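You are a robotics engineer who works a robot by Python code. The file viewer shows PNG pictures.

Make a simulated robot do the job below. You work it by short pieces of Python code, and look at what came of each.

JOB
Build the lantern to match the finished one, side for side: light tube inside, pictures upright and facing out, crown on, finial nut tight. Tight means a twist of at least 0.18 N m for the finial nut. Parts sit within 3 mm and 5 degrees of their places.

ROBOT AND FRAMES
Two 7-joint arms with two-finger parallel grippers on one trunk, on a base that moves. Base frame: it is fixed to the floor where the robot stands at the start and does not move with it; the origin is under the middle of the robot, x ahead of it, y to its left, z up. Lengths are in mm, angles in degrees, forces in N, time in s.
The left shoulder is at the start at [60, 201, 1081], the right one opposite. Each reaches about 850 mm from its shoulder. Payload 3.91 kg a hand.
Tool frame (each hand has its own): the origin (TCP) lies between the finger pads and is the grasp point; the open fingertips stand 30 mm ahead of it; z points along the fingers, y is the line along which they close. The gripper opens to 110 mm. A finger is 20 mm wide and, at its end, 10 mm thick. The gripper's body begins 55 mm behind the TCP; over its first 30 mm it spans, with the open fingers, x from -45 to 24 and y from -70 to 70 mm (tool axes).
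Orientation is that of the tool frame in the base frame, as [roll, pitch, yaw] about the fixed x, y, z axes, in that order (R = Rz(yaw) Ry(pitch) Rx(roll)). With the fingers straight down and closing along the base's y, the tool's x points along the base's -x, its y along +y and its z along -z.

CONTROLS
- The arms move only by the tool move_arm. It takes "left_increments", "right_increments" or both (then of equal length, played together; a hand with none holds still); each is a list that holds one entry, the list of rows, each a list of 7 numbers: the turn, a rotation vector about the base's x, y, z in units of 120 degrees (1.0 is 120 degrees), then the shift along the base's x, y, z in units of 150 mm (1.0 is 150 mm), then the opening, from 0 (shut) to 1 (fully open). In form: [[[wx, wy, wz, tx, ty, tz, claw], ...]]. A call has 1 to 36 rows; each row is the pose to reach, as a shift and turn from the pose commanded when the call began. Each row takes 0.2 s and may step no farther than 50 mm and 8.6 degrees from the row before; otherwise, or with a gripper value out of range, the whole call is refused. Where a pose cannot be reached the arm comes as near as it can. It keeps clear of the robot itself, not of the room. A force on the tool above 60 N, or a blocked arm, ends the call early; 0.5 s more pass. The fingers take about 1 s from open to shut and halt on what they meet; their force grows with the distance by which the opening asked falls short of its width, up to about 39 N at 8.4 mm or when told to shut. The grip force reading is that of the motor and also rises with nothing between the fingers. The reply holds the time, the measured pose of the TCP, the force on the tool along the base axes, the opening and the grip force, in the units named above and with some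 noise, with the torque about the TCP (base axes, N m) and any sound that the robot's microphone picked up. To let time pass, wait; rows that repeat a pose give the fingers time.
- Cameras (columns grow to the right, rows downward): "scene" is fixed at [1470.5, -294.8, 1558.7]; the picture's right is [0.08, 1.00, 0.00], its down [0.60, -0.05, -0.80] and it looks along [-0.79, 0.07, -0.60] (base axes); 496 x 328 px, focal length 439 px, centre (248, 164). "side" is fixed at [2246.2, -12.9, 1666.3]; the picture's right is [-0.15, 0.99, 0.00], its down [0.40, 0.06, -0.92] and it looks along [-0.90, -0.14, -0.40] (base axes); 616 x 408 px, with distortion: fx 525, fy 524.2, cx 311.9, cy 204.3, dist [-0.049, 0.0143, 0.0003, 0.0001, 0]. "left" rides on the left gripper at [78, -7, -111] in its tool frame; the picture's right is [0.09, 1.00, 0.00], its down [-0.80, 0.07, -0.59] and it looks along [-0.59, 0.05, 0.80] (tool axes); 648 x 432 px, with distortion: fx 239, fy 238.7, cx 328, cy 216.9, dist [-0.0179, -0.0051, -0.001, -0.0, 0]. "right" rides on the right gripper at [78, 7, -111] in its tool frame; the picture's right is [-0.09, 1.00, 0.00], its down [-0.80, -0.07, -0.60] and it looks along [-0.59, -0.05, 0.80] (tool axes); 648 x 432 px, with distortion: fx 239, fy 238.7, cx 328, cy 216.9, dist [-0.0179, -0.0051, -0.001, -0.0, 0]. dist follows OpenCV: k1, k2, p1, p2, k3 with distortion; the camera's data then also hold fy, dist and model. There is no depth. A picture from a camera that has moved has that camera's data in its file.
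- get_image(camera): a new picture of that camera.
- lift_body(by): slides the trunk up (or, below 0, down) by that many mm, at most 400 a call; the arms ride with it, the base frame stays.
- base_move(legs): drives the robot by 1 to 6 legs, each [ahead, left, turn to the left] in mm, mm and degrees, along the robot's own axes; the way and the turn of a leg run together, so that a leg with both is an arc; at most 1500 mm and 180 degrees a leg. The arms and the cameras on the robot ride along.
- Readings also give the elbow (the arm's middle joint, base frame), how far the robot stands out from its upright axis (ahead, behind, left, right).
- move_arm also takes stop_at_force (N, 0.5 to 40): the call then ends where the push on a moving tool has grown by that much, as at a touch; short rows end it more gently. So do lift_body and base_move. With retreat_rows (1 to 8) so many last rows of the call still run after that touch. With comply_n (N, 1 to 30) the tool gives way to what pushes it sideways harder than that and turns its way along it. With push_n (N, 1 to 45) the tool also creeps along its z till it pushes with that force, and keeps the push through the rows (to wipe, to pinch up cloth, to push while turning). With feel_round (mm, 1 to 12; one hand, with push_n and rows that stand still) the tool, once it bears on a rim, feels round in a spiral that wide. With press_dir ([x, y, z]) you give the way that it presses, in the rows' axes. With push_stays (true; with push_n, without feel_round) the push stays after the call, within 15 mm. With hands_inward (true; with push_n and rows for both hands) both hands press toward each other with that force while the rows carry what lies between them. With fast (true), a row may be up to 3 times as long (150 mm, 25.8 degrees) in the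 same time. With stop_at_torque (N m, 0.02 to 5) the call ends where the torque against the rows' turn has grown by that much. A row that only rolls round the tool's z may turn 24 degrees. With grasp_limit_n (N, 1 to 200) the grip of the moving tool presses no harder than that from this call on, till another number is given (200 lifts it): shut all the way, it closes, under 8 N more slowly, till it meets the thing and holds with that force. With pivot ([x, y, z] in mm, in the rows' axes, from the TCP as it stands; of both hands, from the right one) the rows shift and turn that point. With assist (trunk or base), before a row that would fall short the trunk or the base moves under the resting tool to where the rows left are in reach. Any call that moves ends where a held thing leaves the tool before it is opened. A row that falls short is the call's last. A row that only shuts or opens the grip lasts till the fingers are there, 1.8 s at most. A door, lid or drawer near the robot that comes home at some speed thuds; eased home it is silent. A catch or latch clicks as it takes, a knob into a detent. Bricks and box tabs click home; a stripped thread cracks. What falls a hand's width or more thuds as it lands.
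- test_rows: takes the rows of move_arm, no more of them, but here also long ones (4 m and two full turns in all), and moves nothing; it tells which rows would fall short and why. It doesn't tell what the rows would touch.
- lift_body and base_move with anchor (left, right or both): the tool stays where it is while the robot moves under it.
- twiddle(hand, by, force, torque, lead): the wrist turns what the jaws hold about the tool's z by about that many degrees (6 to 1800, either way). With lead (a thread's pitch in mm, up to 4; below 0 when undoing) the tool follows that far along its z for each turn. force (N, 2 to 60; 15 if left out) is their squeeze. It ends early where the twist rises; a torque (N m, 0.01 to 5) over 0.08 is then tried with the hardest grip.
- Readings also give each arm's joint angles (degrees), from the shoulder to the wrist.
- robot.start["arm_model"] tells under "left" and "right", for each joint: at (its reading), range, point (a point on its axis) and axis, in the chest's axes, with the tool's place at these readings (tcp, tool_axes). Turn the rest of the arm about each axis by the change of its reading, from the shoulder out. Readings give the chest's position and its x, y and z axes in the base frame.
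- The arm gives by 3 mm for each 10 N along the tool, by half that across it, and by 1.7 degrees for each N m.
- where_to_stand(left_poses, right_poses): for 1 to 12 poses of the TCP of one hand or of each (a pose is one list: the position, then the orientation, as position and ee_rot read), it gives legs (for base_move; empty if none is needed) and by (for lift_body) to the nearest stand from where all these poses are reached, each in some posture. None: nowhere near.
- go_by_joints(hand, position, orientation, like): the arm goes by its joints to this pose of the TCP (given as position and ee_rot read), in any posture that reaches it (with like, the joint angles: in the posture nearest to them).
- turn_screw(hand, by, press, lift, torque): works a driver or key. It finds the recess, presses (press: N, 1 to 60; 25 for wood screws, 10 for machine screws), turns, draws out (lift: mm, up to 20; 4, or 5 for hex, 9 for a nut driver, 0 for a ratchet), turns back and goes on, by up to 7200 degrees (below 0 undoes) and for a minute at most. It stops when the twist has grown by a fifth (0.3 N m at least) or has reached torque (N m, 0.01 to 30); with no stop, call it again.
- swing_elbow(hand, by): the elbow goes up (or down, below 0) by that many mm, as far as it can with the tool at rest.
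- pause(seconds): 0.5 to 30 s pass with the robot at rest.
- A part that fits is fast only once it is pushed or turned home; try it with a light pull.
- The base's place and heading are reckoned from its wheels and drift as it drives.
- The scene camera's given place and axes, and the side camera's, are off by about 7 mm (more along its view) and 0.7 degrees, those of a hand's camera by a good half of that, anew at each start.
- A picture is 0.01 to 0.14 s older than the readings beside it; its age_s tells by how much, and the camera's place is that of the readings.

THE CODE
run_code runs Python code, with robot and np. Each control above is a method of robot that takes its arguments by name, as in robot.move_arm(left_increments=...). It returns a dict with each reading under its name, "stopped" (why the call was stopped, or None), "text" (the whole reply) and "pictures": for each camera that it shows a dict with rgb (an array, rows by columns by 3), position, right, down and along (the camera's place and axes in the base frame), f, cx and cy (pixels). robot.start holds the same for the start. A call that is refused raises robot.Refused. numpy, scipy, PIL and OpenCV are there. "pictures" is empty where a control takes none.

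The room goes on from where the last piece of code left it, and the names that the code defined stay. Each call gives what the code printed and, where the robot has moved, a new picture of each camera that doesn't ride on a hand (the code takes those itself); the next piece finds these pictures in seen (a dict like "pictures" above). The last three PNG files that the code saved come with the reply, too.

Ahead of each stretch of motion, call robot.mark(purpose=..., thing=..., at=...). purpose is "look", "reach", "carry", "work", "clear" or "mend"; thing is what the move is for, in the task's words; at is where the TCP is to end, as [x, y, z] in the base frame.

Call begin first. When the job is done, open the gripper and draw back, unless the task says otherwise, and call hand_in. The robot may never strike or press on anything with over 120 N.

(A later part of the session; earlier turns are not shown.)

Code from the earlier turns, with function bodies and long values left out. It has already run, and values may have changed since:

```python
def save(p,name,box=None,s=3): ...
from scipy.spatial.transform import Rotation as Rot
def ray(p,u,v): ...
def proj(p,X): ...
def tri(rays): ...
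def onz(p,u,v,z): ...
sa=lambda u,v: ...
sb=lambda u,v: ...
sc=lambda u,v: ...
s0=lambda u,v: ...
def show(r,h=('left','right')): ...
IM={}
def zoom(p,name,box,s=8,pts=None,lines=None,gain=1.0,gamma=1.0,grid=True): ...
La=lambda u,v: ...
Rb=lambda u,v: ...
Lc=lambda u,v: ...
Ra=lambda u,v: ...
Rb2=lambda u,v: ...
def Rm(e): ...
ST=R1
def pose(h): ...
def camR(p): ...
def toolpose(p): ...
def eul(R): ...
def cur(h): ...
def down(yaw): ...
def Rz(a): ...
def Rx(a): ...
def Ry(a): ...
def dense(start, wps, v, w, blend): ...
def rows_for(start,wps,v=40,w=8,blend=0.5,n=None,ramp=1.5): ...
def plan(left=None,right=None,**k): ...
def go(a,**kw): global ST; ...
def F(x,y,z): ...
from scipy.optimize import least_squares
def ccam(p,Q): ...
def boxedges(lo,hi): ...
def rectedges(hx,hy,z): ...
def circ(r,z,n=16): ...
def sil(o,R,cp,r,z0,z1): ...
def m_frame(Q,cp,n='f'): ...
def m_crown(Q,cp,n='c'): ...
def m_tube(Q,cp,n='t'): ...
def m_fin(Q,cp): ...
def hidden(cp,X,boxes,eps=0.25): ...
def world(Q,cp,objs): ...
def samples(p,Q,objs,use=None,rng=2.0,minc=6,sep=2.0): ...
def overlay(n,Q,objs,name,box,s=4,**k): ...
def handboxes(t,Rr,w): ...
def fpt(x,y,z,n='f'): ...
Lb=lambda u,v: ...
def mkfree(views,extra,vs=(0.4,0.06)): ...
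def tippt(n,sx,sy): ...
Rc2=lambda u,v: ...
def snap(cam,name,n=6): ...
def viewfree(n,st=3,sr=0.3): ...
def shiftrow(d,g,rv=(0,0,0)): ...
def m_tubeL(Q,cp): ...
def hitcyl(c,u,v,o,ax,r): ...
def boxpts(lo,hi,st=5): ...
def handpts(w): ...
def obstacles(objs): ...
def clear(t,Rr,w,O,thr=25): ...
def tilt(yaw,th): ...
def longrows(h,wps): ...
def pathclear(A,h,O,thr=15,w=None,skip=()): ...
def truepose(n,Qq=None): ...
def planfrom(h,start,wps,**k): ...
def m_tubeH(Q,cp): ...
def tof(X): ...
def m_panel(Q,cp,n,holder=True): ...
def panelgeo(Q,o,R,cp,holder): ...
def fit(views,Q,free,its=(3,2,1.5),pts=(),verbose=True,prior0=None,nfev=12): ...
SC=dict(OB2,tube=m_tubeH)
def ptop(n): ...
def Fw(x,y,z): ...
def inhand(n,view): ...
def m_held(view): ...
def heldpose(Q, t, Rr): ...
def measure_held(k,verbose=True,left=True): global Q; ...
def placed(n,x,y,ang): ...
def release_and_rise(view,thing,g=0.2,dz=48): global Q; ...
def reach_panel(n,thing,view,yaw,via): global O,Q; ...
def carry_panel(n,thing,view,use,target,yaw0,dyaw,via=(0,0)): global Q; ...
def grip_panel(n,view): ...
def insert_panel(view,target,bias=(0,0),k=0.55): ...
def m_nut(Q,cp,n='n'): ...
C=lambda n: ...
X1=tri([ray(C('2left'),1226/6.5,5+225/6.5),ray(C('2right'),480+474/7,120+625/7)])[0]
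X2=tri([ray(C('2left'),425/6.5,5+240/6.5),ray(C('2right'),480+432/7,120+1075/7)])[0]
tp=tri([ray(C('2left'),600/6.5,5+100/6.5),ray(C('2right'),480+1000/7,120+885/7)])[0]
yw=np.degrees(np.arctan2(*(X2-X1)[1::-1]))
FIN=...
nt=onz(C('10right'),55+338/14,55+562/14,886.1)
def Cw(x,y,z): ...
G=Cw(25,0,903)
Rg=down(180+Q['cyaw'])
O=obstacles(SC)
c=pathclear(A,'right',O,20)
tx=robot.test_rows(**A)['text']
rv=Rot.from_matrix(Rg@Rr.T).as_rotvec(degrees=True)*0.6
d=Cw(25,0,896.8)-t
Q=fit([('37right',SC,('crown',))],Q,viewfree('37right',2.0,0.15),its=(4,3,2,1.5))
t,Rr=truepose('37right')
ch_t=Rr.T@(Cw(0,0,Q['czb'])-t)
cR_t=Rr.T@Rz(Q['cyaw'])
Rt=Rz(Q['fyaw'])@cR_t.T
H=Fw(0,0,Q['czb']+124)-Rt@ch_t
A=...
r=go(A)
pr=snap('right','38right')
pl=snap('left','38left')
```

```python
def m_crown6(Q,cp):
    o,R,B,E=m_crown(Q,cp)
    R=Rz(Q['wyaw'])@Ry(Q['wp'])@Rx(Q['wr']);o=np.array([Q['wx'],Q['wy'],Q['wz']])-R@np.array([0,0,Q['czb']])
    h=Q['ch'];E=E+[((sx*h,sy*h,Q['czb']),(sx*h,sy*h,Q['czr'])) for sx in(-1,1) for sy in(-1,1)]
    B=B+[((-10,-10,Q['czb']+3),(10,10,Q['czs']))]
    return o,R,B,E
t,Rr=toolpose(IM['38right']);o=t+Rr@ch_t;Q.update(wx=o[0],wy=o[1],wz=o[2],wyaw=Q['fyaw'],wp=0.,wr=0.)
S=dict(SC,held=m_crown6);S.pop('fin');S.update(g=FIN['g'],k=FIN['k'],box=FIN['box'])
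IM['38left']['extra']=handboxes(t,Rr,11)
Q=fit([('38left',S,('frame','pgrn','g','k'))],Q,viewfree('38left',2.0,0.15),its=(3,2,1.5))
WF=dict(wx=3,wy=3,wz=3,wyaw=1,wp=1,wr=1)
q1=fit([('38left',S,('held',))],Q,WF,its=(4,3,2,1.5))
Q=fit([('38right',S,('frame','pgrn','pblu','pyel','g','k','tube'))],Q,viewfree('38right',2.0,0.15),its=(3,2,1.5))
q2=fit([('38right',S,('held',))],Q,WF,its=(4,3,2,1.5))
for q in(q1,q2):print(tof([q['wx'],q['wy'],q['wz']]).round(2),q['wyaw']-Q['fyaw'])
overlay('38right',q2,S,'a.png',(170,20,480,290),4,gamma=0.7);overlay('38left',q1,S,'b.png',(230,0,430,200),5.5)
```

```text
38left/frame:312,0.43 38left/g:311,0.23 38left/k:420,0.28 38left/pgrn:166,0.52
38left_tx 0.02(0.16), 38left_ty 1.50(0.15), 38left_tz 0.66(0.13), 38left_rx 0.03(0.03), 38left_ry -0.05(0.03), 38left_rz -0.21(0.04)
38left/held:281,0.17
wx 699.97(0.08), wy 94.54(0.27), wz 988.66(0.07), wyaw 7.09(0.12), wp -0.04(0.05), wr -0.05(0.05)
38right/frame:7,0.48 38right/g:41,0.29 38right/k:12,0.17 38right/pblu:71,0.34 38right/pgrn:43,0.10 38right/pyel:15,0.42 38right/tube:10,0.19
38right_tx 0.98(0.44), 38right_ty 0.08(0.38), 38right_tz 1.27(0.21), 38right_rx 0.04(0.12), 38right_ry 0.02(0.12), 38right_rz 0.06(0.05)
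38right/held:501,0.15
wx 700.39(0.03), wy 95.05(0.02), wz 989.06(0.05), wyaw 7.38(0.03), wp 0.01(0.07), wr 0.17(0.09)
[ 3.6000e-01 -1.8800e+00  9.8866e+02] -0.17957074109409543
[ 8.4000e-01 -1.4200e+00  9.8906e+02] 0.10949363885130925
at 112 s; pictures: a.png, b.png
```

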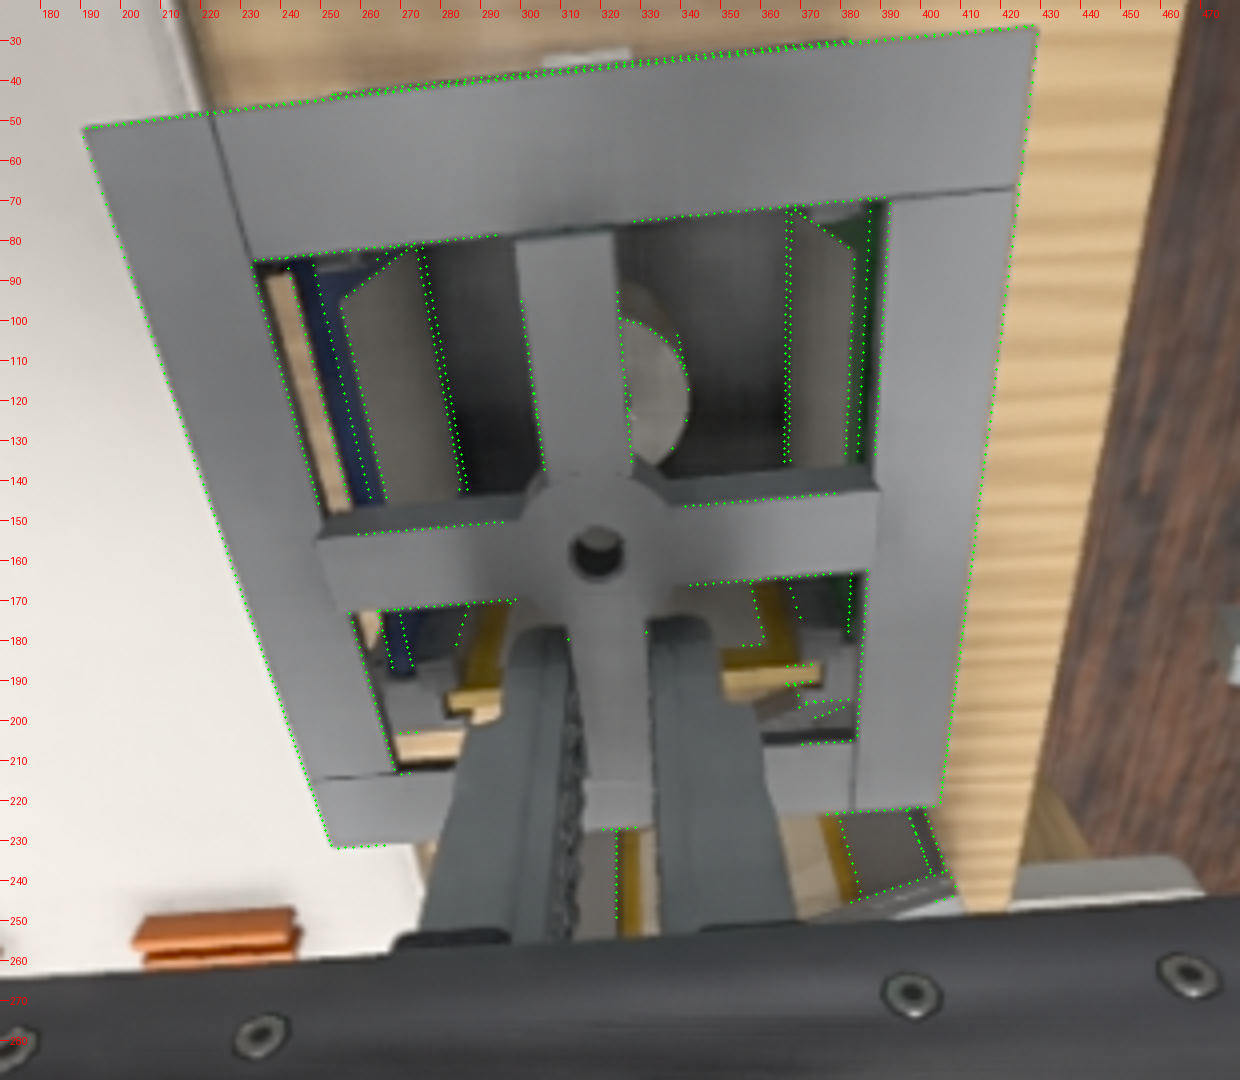

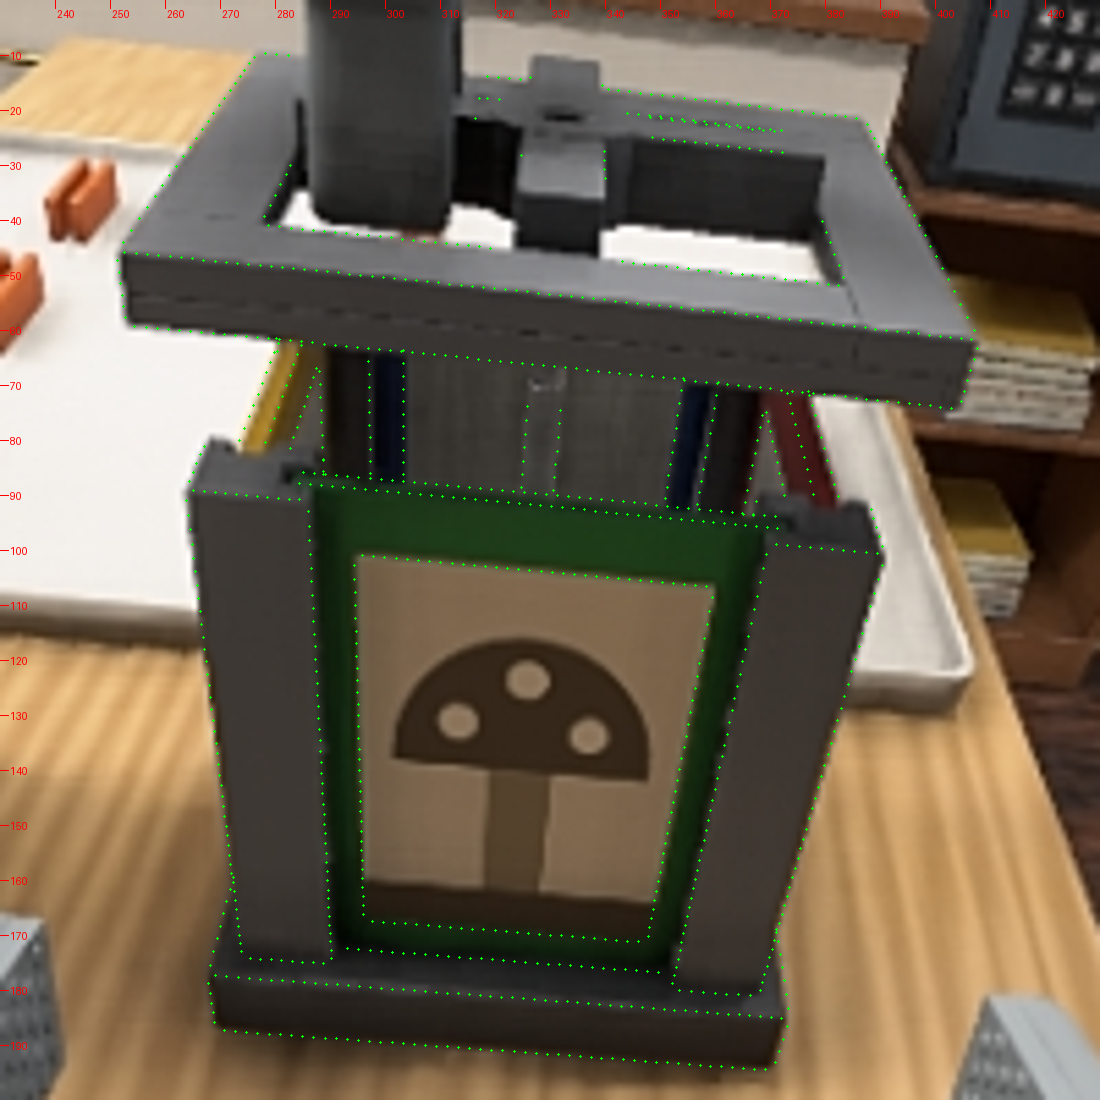

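```python
d=Rz(Q['fyaw'])@np.array([-0.45,1.65,0])
robot.mark(purpose='carry',thing='crown',at=[724,100,997])
rows=[shiftrow(d+[0,0,-z],0) for z in(1,2.5,4.5,7,10,14,18,20.5,22.5,24.5,26.5,28.5)]
r=go({'right_increments':[rows]},stop_at_force=5,comply_n=1.5)
pr=snap('right','39right');pl=snap('left','39left')
t,Rr=toolpose(pr);IM['39left']['extra']=handboxes(t,Rr,11)
Q.update(wx=Q['fx'],wy=Q['fy'],wz=988.8+r['right_position'][2]-1021.3,wyaw=Q['fyaw'],wp=0.,wr=0.)
Q=fit([('39left',S,('frame','pgrn','g','k'))],Q,viewfree('39left',2.0,0.15),its=(3,2,1.5))
q1=fit([('39left',S,('held',))],Q,WF,its=(4,3,2,1.5));print(tof([q1['wx'],q1['wy'],q1['wz']]).round(2))
zoom(pr,'a.png',(170,20,480,290),4);overlay('39left',q1,S,'b.png',(230,0,430,200),5.5)
```

```text
t 114.8 stopped stopped in row 12 (right hand): the force on the tool changed by as much as was asked; the commanded pose now lies on the row's line, as far along as the tool got
right [726.0, 100.2, 996.6] [-179.9, 0.1, -172.6] F [0.2, -1.1, 0.1] T [0.0, -0.02, 0.02] w 11.2 g 38.8 q [-29.4, 49.6, 12.5, 81.1, -27.6, 65.9, 52.9]
39left/frame:254,0.38 39left/g:304,0.22 39left/k:426,0.31 39left/pgrn:103,0.23
39left_tx 0.01(0.17), 39left_ty 1.49(0.16), 39left_tz 0.58(0.13), 39left_rx 0.04(0.03), 39left_ry -0.07(0.03), 39left_rz -0.20(0.04)
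39left/held:310,0.24
wx 699.07(0.08), wy 96.58(0.28), wz 963.61(0.10), wyaw 7.18(0.12), wp 0.00(0.08), wr 0.04(0.05)
[-2.7000e-01  2.6000e-01  9.6361e+02]
at 115 s; pictures: scene, side, a.png, b.png
```

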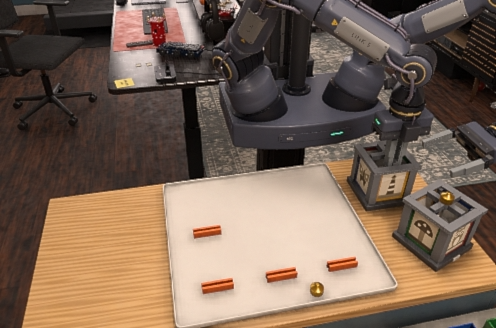

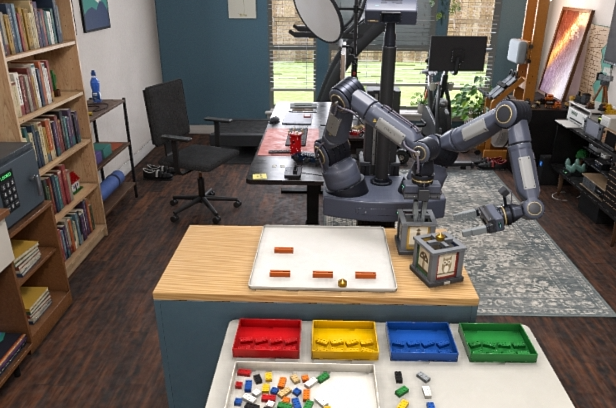

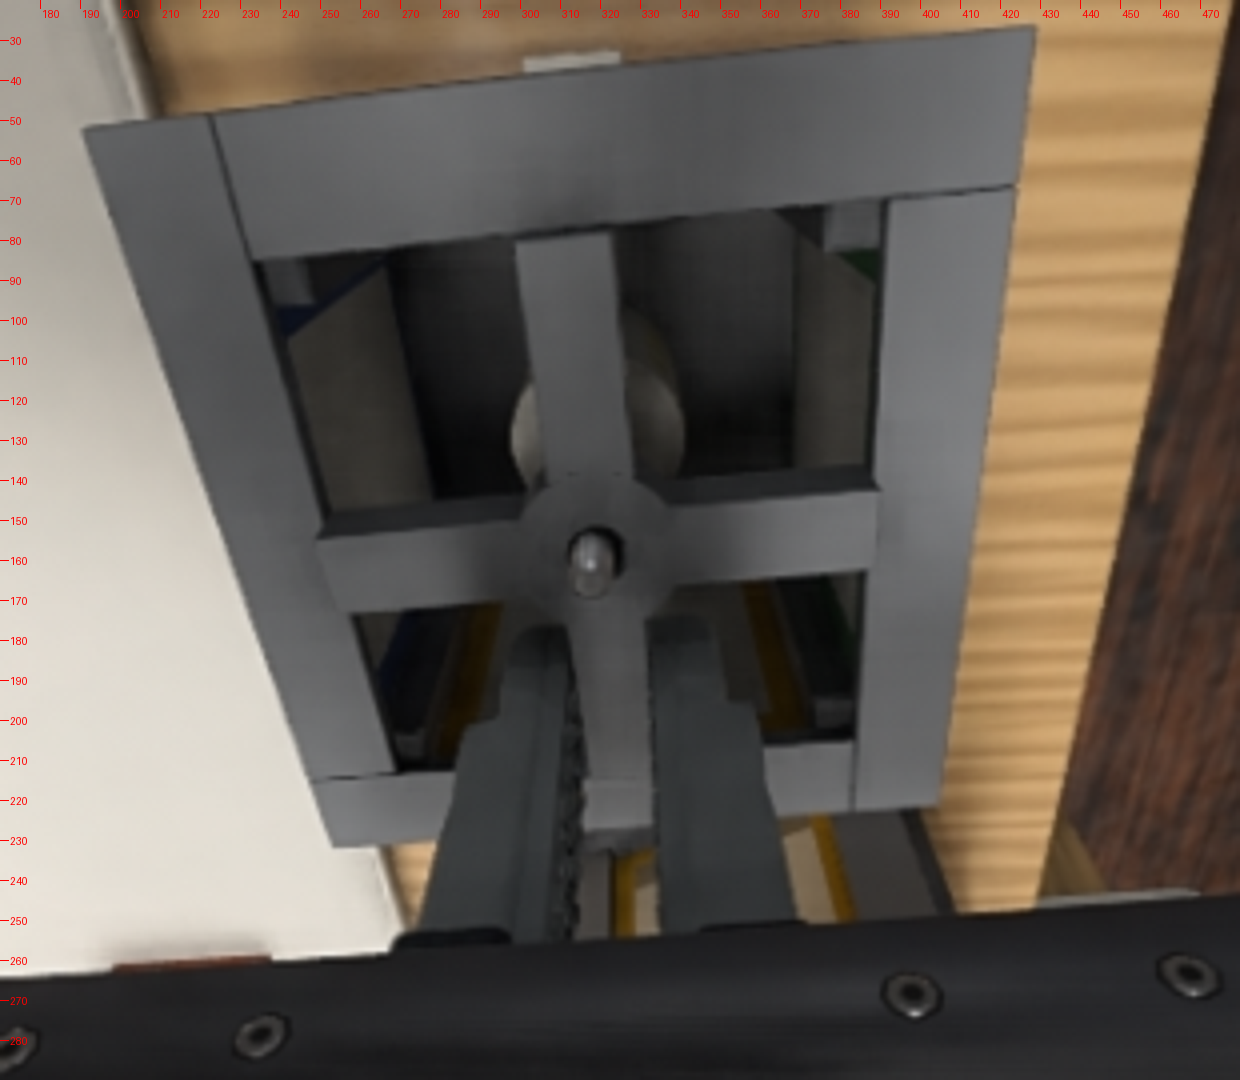

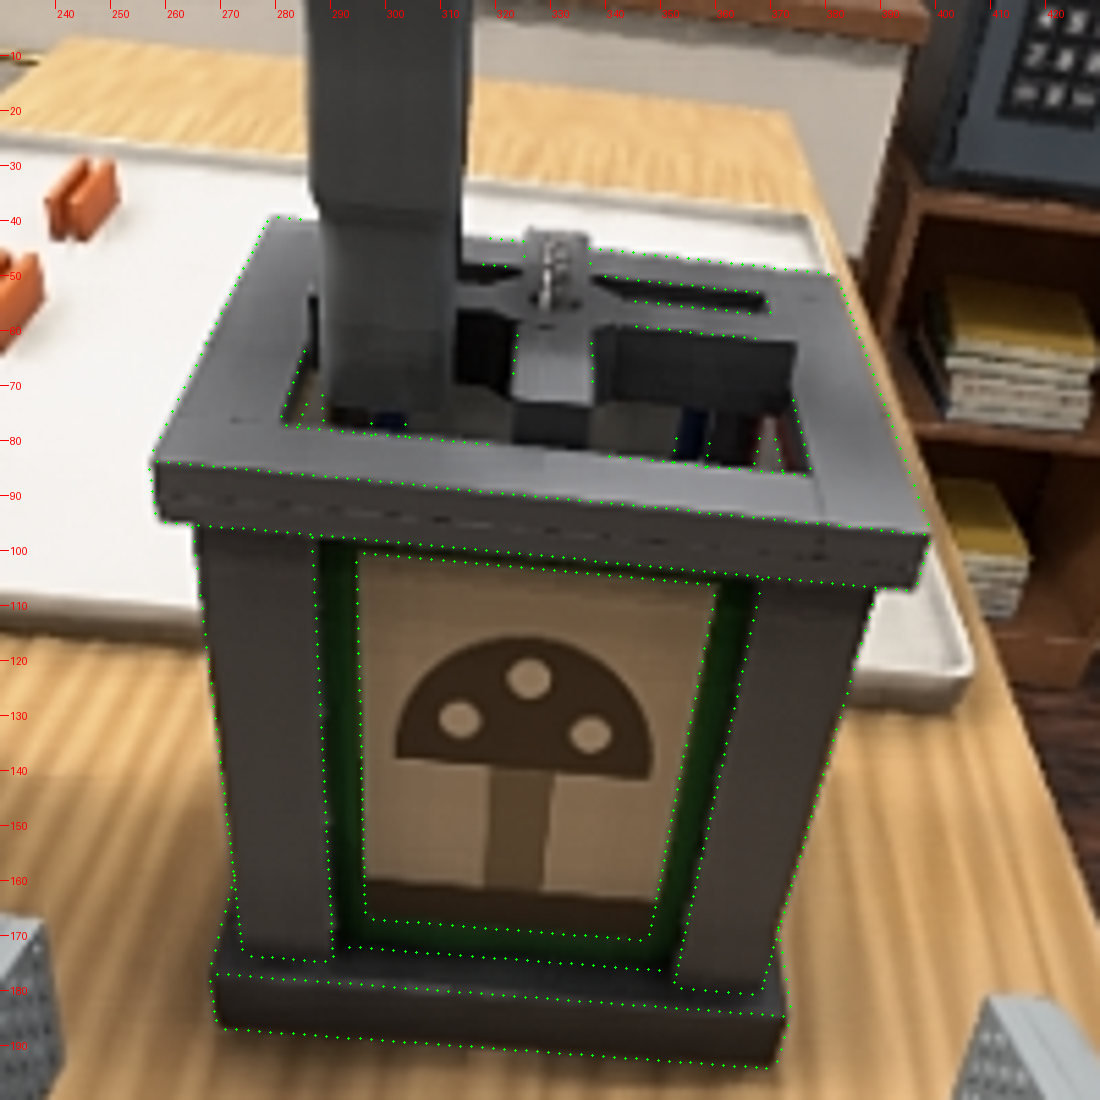

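```python
p=IM['39left'];t,Rr=truepose('39left');c=ccam(p,Q)
print(tof(t).round(2),(Rz(Q['fyaw']).T@Rr).round(3))
zoom(p,'a.png',(215,155,430,225),6.5,pts=proj(c,[t+Rr@np.array([sx*Q['fw'],sy*55.3,30]) for sx in(-1,1) for sy in(-1,1)]))
zoom(IM['19left'],'b.png',(315,35,345,80),22)
zoom(IM['24right'],'c.png',(225,200,265,250),20)
```

```text
[-1.1000e-01  1.6304e+02  9.5042e+02] [[-0.004 -1.    -0.004]
 [-0.259  0.005 -0.966]
 [ 0.966 -0.003 -0.259]]
at 115 s; pictures: a.png, b.png, c.png
```

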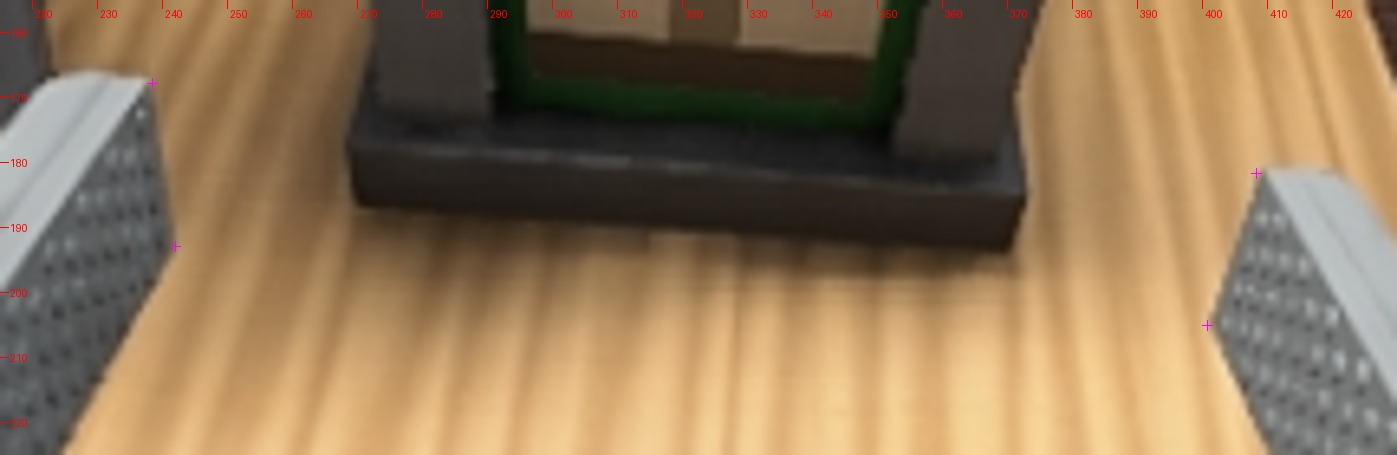

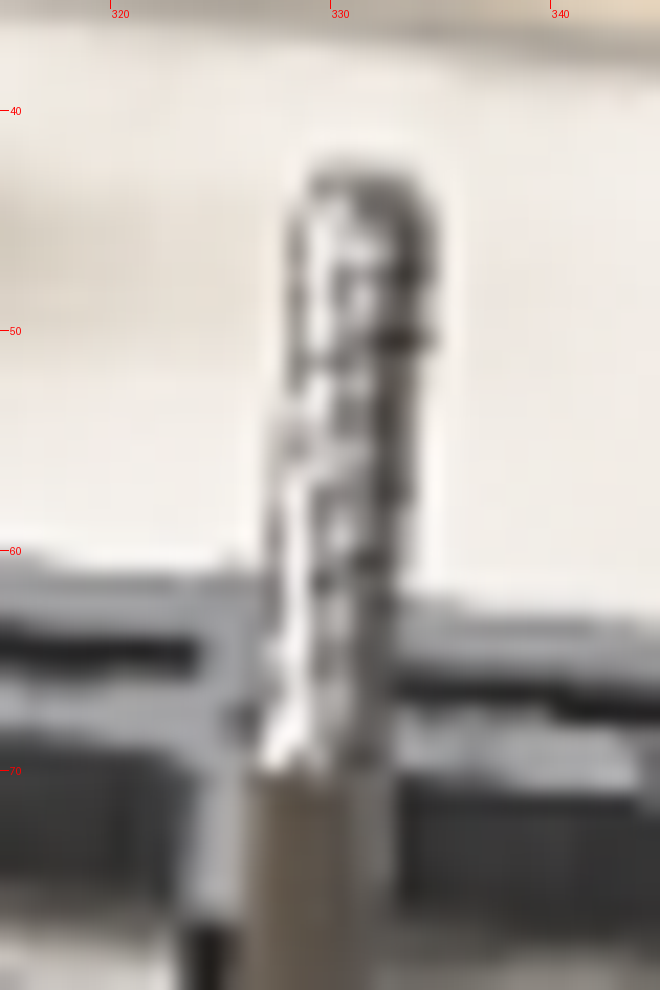

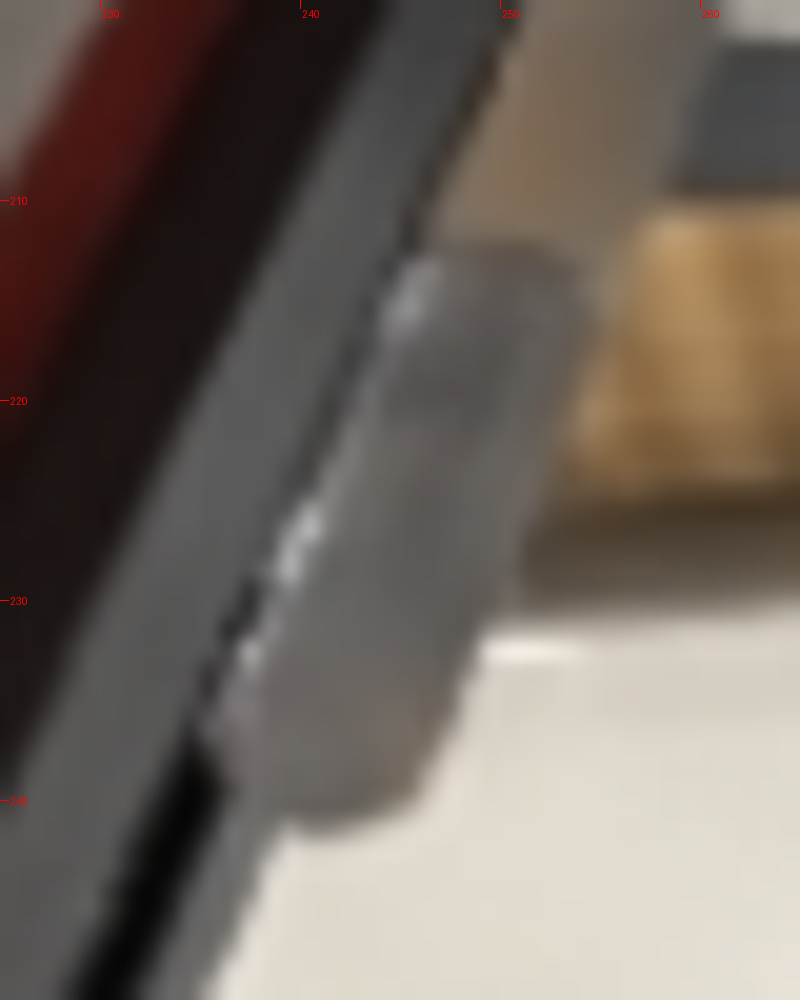

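```python
Q.update(wx=q1['wx'],wy=q1['wy'],wz=q1['wz'],wyaw=q1['wyaw']);SC['crown']=m_crown6;SC['nut']=m_nut
release_and_rise('39right','crown',g=0.2,dz=38)
pr=snap('right','40right')
Q=fit([('40right',SC,('crown','frame'))],Q,viewfree('40right',2.5,0.15),its=(4,3,2,1.5))
t,Rr=truepose('40right');tl,Rl=truepose('39left')
G=np.array([Q['nx'],Q['ny'],903.]);Rg=down(187.3);RL=Rz(Q['fyaw'])@Rx(-75)@down(270)
robot.mark(purpose='reach',thing='finial nut',at=[972,-111.5,897])
A=planfrom('right',(t,Rr),[(t+[45,-50,4],Rg,0.3),(G+[-50,35,105],Rg,0.38),(G+[0,0,50],Rg,0.38),(G,Rg,0.38)],v=38,blend=0.5,ramp=2.5)
n=len(A['right_increments'][0])
A.update(planfrom('left',(tl,Rl),[(Fw(0,98,925),RL,1.0)],n=n,ramp=3))
O=obstacles(SC);c=pathclear(A,'right',O,20);c2=pathclear(A,'left',O,25);tx=robot.test_rows(**A)['text'];print(c,c2,tx)
assert tx.startswith('every row') and all(v[0]>3 for v in c.values())
r=go(A)
pr=snap('right','41right');pl=snap('left','41left')
t,Rr=toolpose(pr);print(t,eul(Rr))
overlay('40right',Q,SC,'a.png',(170,20,480,290),3.5)
overlay('41right',Q,SC,'b.png',(200,60,450,270),5,grid=True)
overlay('41left',Q,SC,'c.png',(100,0,550,290),3)
```

```text
t 116.4 stopped None
right [725.0, 99.0, 1034.4] [-179.9, 0.0, -172.6] F [0.4, 0.4, 0.4] T [0.03, -0.02, -0.04] w 22.0 g 0.0 q [-30.3, 47.0, 13.1, 78.0, -26.1, 71.4, 51.7]
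40right/crown:577,0.20 40right/frame:25,0.86
40right_tx -0.49(0.25), 40right_ty 0.22(0.31), 40right_tz -0.71(0.11), 40right_rx -0.04(0.09), 40right_ry -0.07(0.08), 40right_rz -0.15(0.03)
{'tip-nut': (8.4, 13), 'tip-tray': (10.0, 13), 'fing-nut': (19.3, 13)} {'tip-frame': (13.4, 13)} every row is in reach
t 119.7 stopped None
left [685.8, 190.3, 924.9] [-179.9, -75.2, -82.3] F [0.6, 0.1, 0.1] T [-0.01, 0.01, 0.02] w 110.1 g 0.2 q [21.0, 47.8, -8.7, 101.8, 55.2, 76.4, 25.0]
right [973.2, -111.6, 902.8] [179.9, 0.2, -172.5] F [0.2, 0.3, -0.1] T [0.03, -0.02, 0.02] w 41.8 g 0.1 q [-1.6, 70.6, 7.3, 37.4, -27.6, 75.2, 11.3]
[ 972.58616529 -111.29642735  903.1827603 ] [ 1.79807438e+02  9.16021519e-02 -1.72462801e+02]
at 120 s; pictures: scene, side, a.png, b.png, c.png
```

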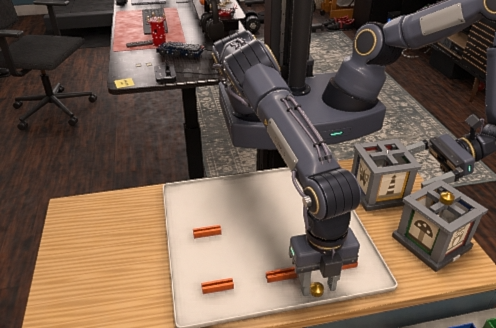

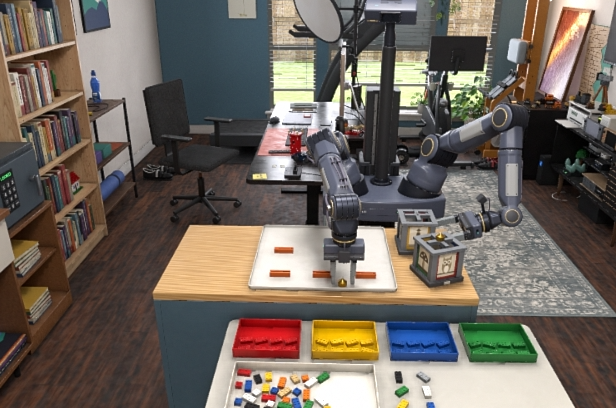

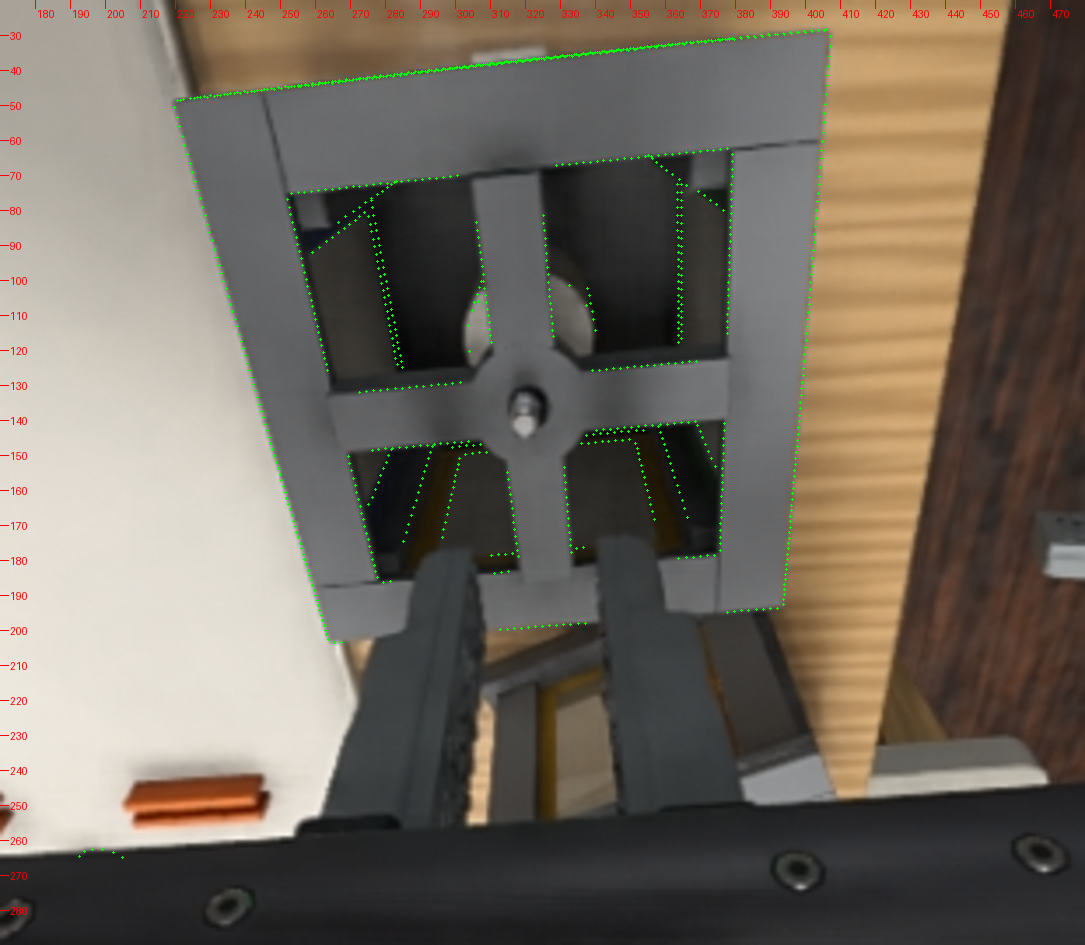

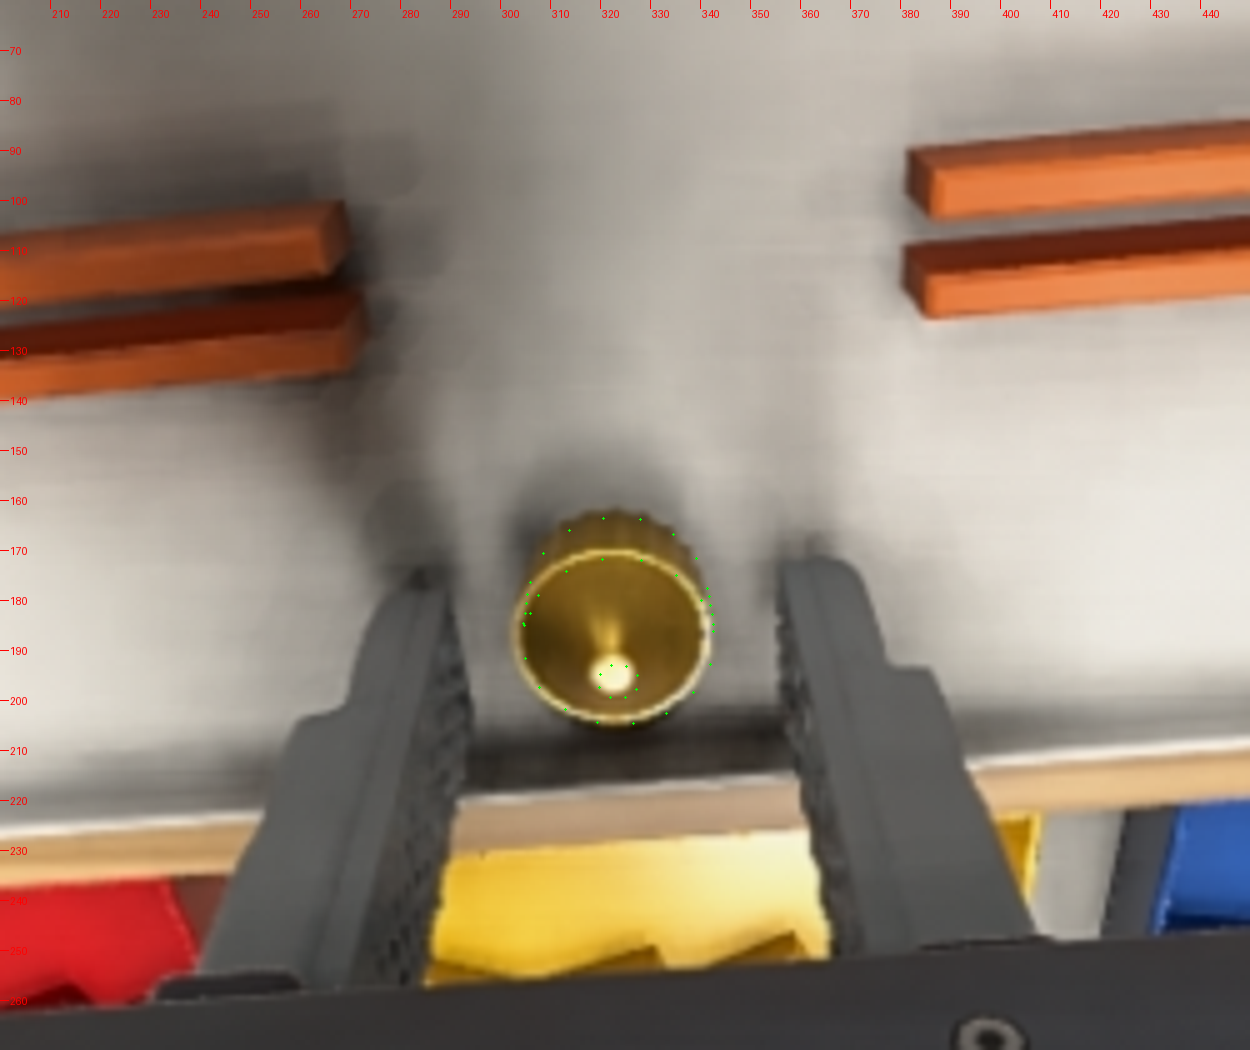

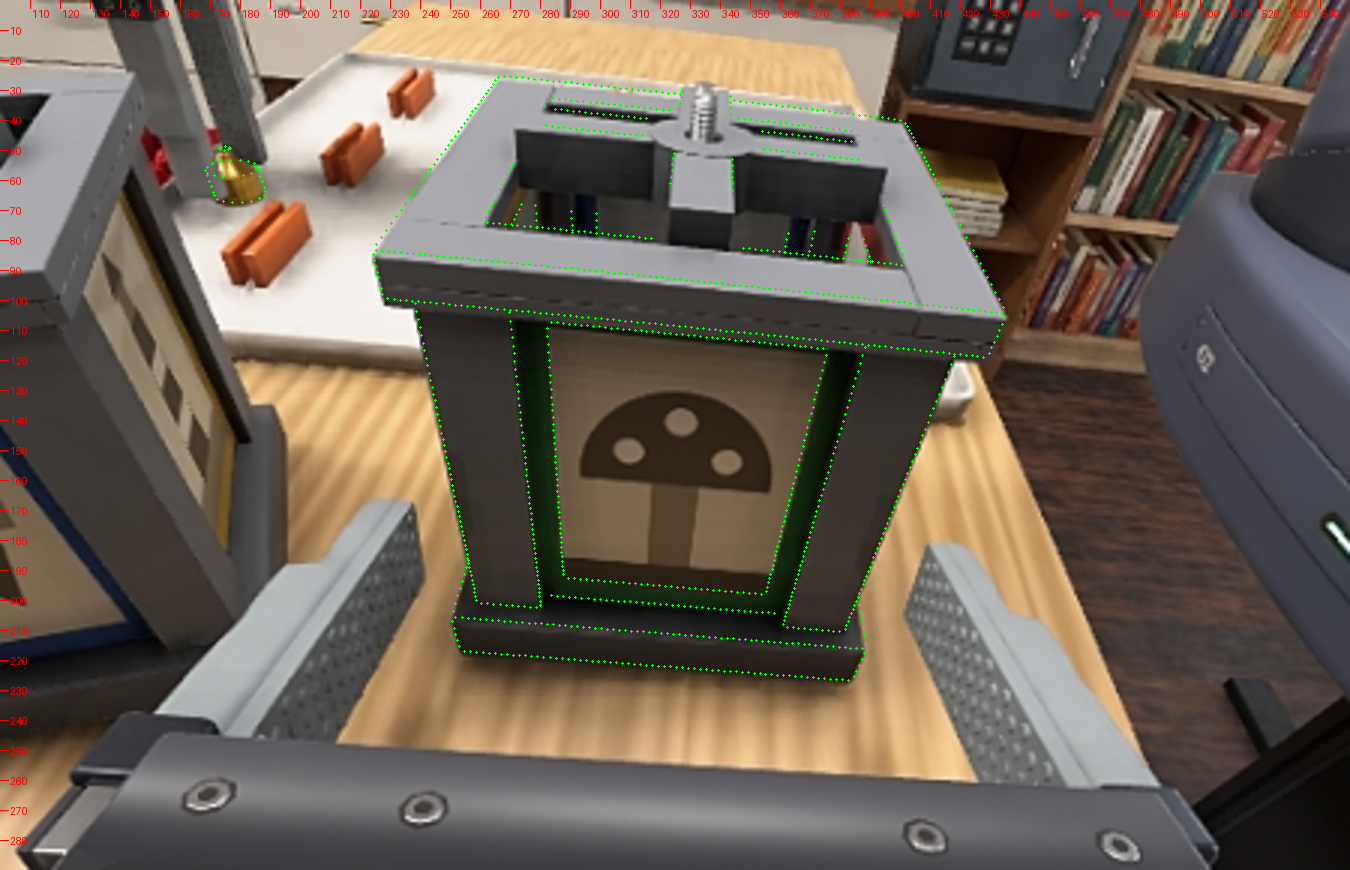

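```python
def nutfit(view,pts,z0=None,sz=0.7):
    # nut bottom centre in the tool frame, axis along the tool's z
    c=ccam(IM[view],Q);t,Rr=truepose(view)
    def res(x):
        o=t+Rr@x[:3];up=-Rr[:,2];a=np.linspace(0,2*np.pi,181)
        ring=lambda r,h:proj(c,o+up*h+r*(np.outer(np.cos(a),Rr[:,0])+np.outer(np.sin(a),Rr[:,1])))
        g=ring(x[3],Q['nh']);b=ring(12.9,0);tp=proj(c,o+up*Q['nh2'])[0]
        m=dict(l=g[:,0].min(),r=g[:,0].max(),t=g[:,1].min(),b=g[:,1].max(),tu=tp[0],tv=tp[1],bt=b[:,1].min())
        return [(m[k]-v)/0.25 for k,v in pts.items()]+[(x[3]-12.5)/0.3,(x[2]-z0)/sz]
    so=least_squares(res,[0,0,z0,12.5]);print('nut in tool',so.x.round(2),np.round(so.fun,1));return so.x[:3]
nb=nutfit('41right',dict(l=200+515/5,r=200+709/5,t=60+552/5,b=60+721/5,tu=200+612/5,tv=60+674/5,bt=60+508/5),903-864.1)
Q=fit([('41left',SC,('frame','crown'))],Q,viewfree('41left',2.0,0.15),its=(3,2,1.5))
tl,Rl=truepose('41left');print(tof(tl).round(2),(Rz(Q['fyaw']).T@Rl).round(3))
zoom(IM['41left'],'a.png',(315,20,355,55),24)
```

```text
nut in tool [ 2.01 -0.91 38.61 12.73] [ 0.5 -0.2 -1.3 -1.1 -0.3  1.4  0.9  0.8 -0.4]
41left/crown:527,0.30 41left/frame:331,0.34
41left_tx 0.29(0.19), 41left_ty -0.98(0.07), 41left_tz 0.61(0.07), 41left_rx -0.04(0.02), 41left_ry -0.02(0.03), 41left_rz -0.08(0.05)
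[-5.8000e-01  9.7270e+01  9.2442e+02] [[-0.    -1.     0.005]
 [-0.258 -0.005 -0.966]
 [ 0.966 -0.002 -0.258]]
at 120 s; pictures: a.png
```

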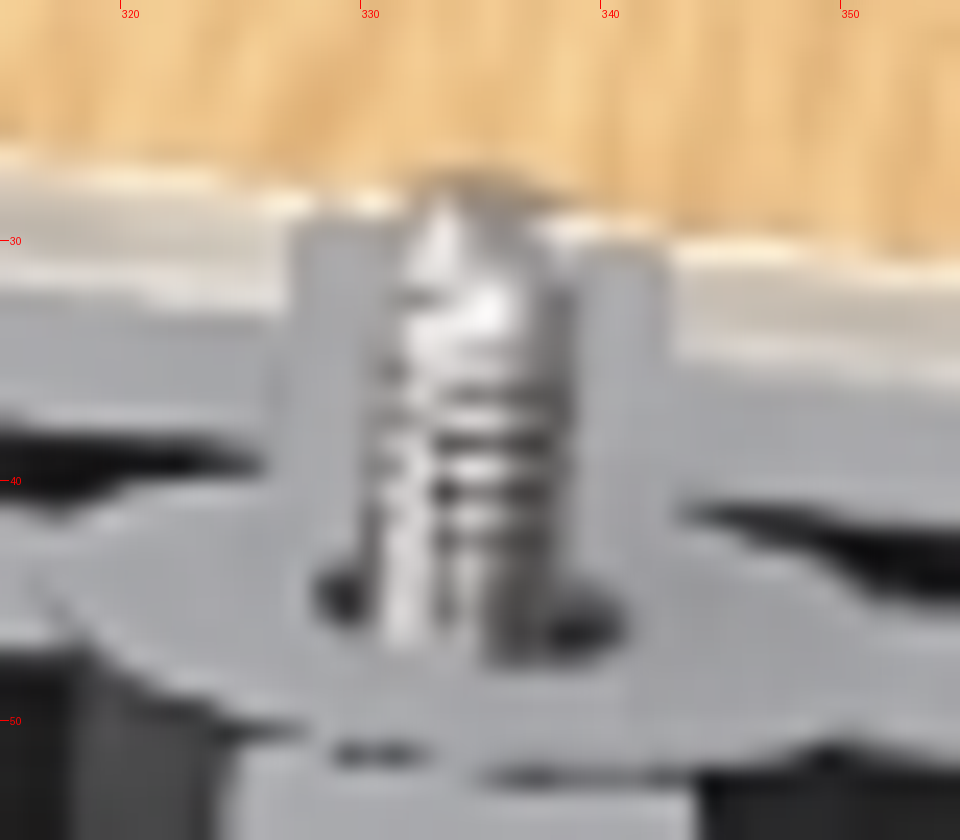

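```python
t,Rr=truepose('41right');d=Rr@np.array([nb[0]*0.9,nb[1]*0.8,nb[2]-32.6])
r=go({'right_increments':[[shiftrow(d*[1,1,0.6],0.38),shiftrow(d,0.38),shiftrow(d,0)]]})
pr=snap('right','42right');t,Rr=toolpose(pr);print(t,eul(Rr))
zoom(pr,'a.png',(280,150,370,225),14)
```

```text
t 121.3 stopped None
right [970.8, -112.8, 896.4] [180.0, 0.1, -172.5] F [0.1, 0.0, 0.1] T [0.04, -0.03, 0.01] w 23.8 g 38.7 q [-1.3, 70.6, 7.1, 38.5, -27.7, 74.1, 11.5]
[ 969.37424659 -113.56534072  896.82416395] [ 1.79887029e+02 -3.25863524e-02 -1.72598097e+02]
at 121 s; pictures: scene, side, a.png
```

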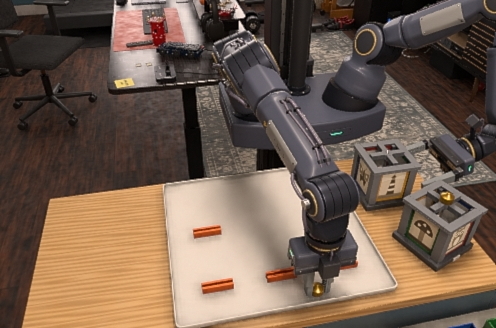

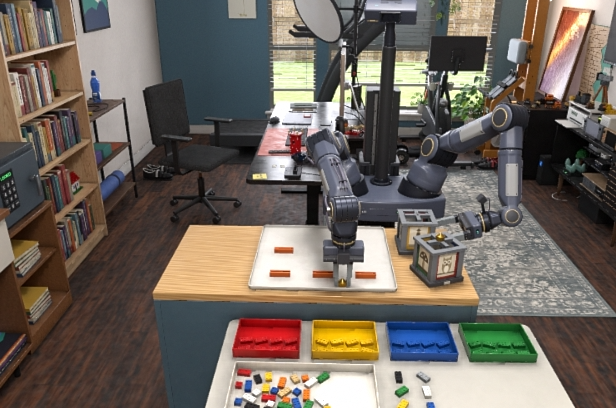

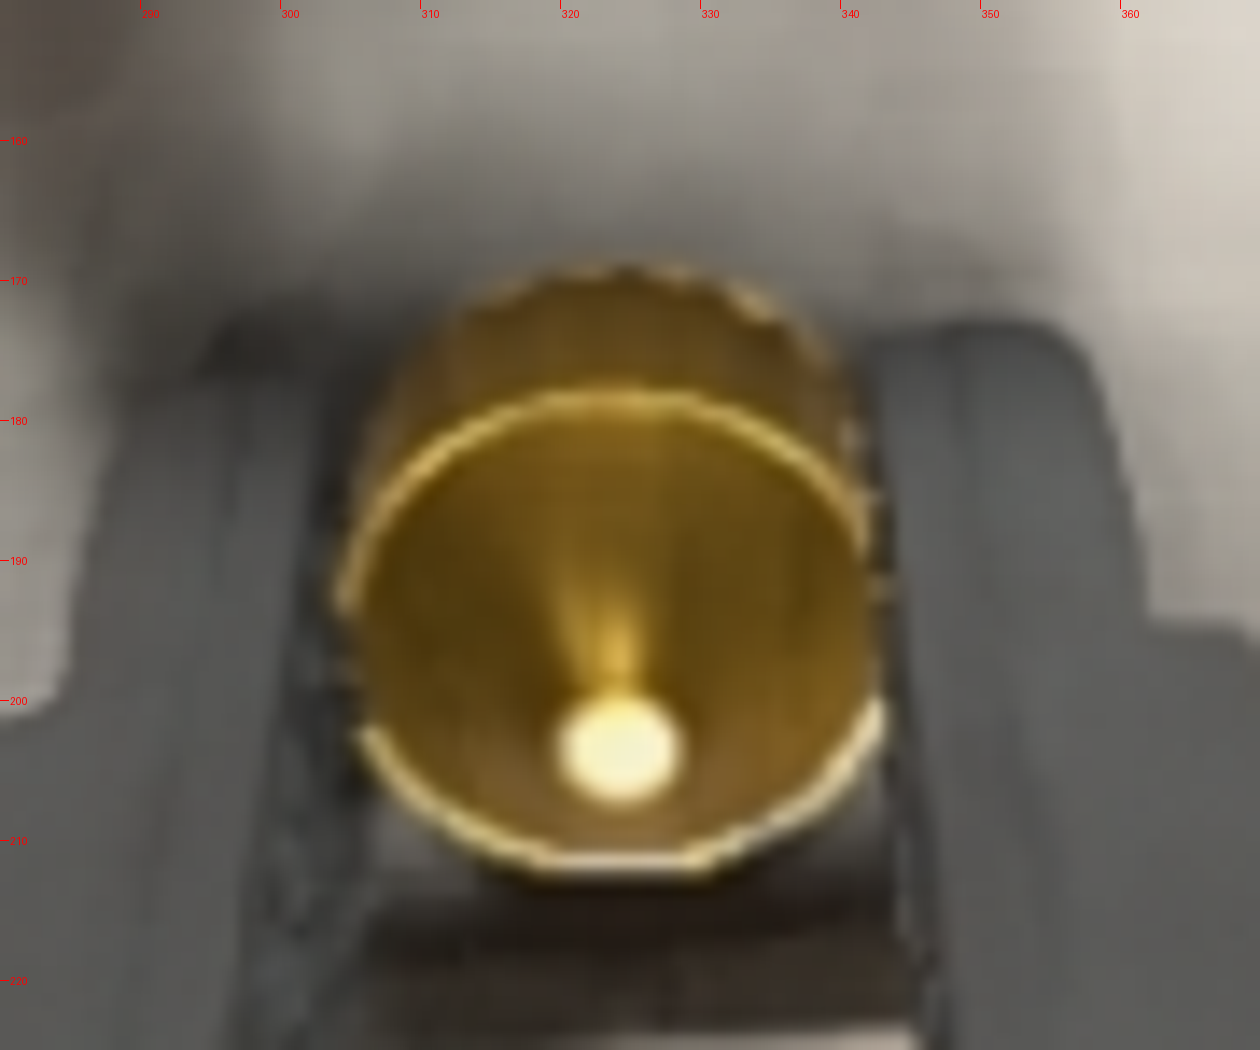

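```python
nb=nutfit('42right',dict(t=150+401/14,b=150+864/14,tu=280+620/14,tv=150+748/14,bt=150+265/14),32.6)
t,Rr=np.array(ST['right_position'])*0.5+toolpose(IM['42right'])[0]*0.5,toolpose(IM['42right'])[1]
Rt=down(277.3);H=Fw(0,0,Q['zr']+5)-Rt@nb
robot.mark(purpose='carry',thing='finial nut',at=(H-[0,0,5]).round().tolist())
A=planfrom('right',(t,Rr),[(t+[-3,2,40],Rr,0),(t+[-70,35,125],down(205),0),(H+[70,-70,16],down(255),0),(H+[0,0,14],Rt,0),(H,Rt,0)],v=32,blend=0.4,ramp=2.5)
n=len(A['right_increments'][0]);tl,Rl=truepose('41left')
Lr=planfrom('left',(tl,Rl),[(Fw(0,60,915),RL,1.0)],n=n-5,ramp=3)['left_increments'][0]
Lr+=[Lr[-1][:6]+[g] for g in(1.0,0.96,0.92,0.9,0.9)];A['left_increments']=[Lr]
SC.pop('nut');O=obstacles(SC);c=pathclear(A,'right',O,25,w=26);c2=pathclear(A,'left',O,20,w=110);tx=robot.test_rows(**A)['text'];print(n,c,c2,tx)
assert tx.startswith('every row')
r=go(A)
pr=snap('right','43right');pl=snap('left','43left')
overlay('43right',Q,SC,'a.png',(170,20,480,290),4)
overlay('43left',Q,SC,'c.png',(100,0,550,290),3)
```

```text
nut in tool [-0.5   0.11 32.51 12.44] [-0.8 -0.9 -0.   1.   0.6 -0.2 -0.1]
18 {'tip-tray': (9.1, 0), 'tip-frame': (13.2, 17), 'tip-crown': (15.9, 17)} {'tip-frame': (3.0, 5), 'tip-pred': (8.2, 9), 'tip-pyel': (8.1, 9), 'tip-pgrn': (17.6, 6), 'fing-frame': (3.1, 10), 'fing-pred': (14.2, 12), 'fing-pyel': (14.3, 12), 'fing-pgrn': (17.9, 12)} every row is in reach
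t 125.4 stopped None
left [690.6, 156.1, 915.7] [179.4, -75.4, -82.1] F [0.9, -0.6, 0.2] T [0.04, -0.03, -0.05] w 103.8 g 23.1 q [18.4, 49.8, -6.4, 103.6, 58.2, 71.8, 23.9]
right [698.8, 96.8, 1025.4] [179.9, 0.1, -82.6] F [0.3, 0.3, -0.6] T [0.02, -0.03, 0.0] w 23.8 g 39.0 q [-21.1, 47.9, 30.0, 84.2, -37.7, 72.5, -27.3]
at 125 s; pictures: scene, side, a.png, c.png
```

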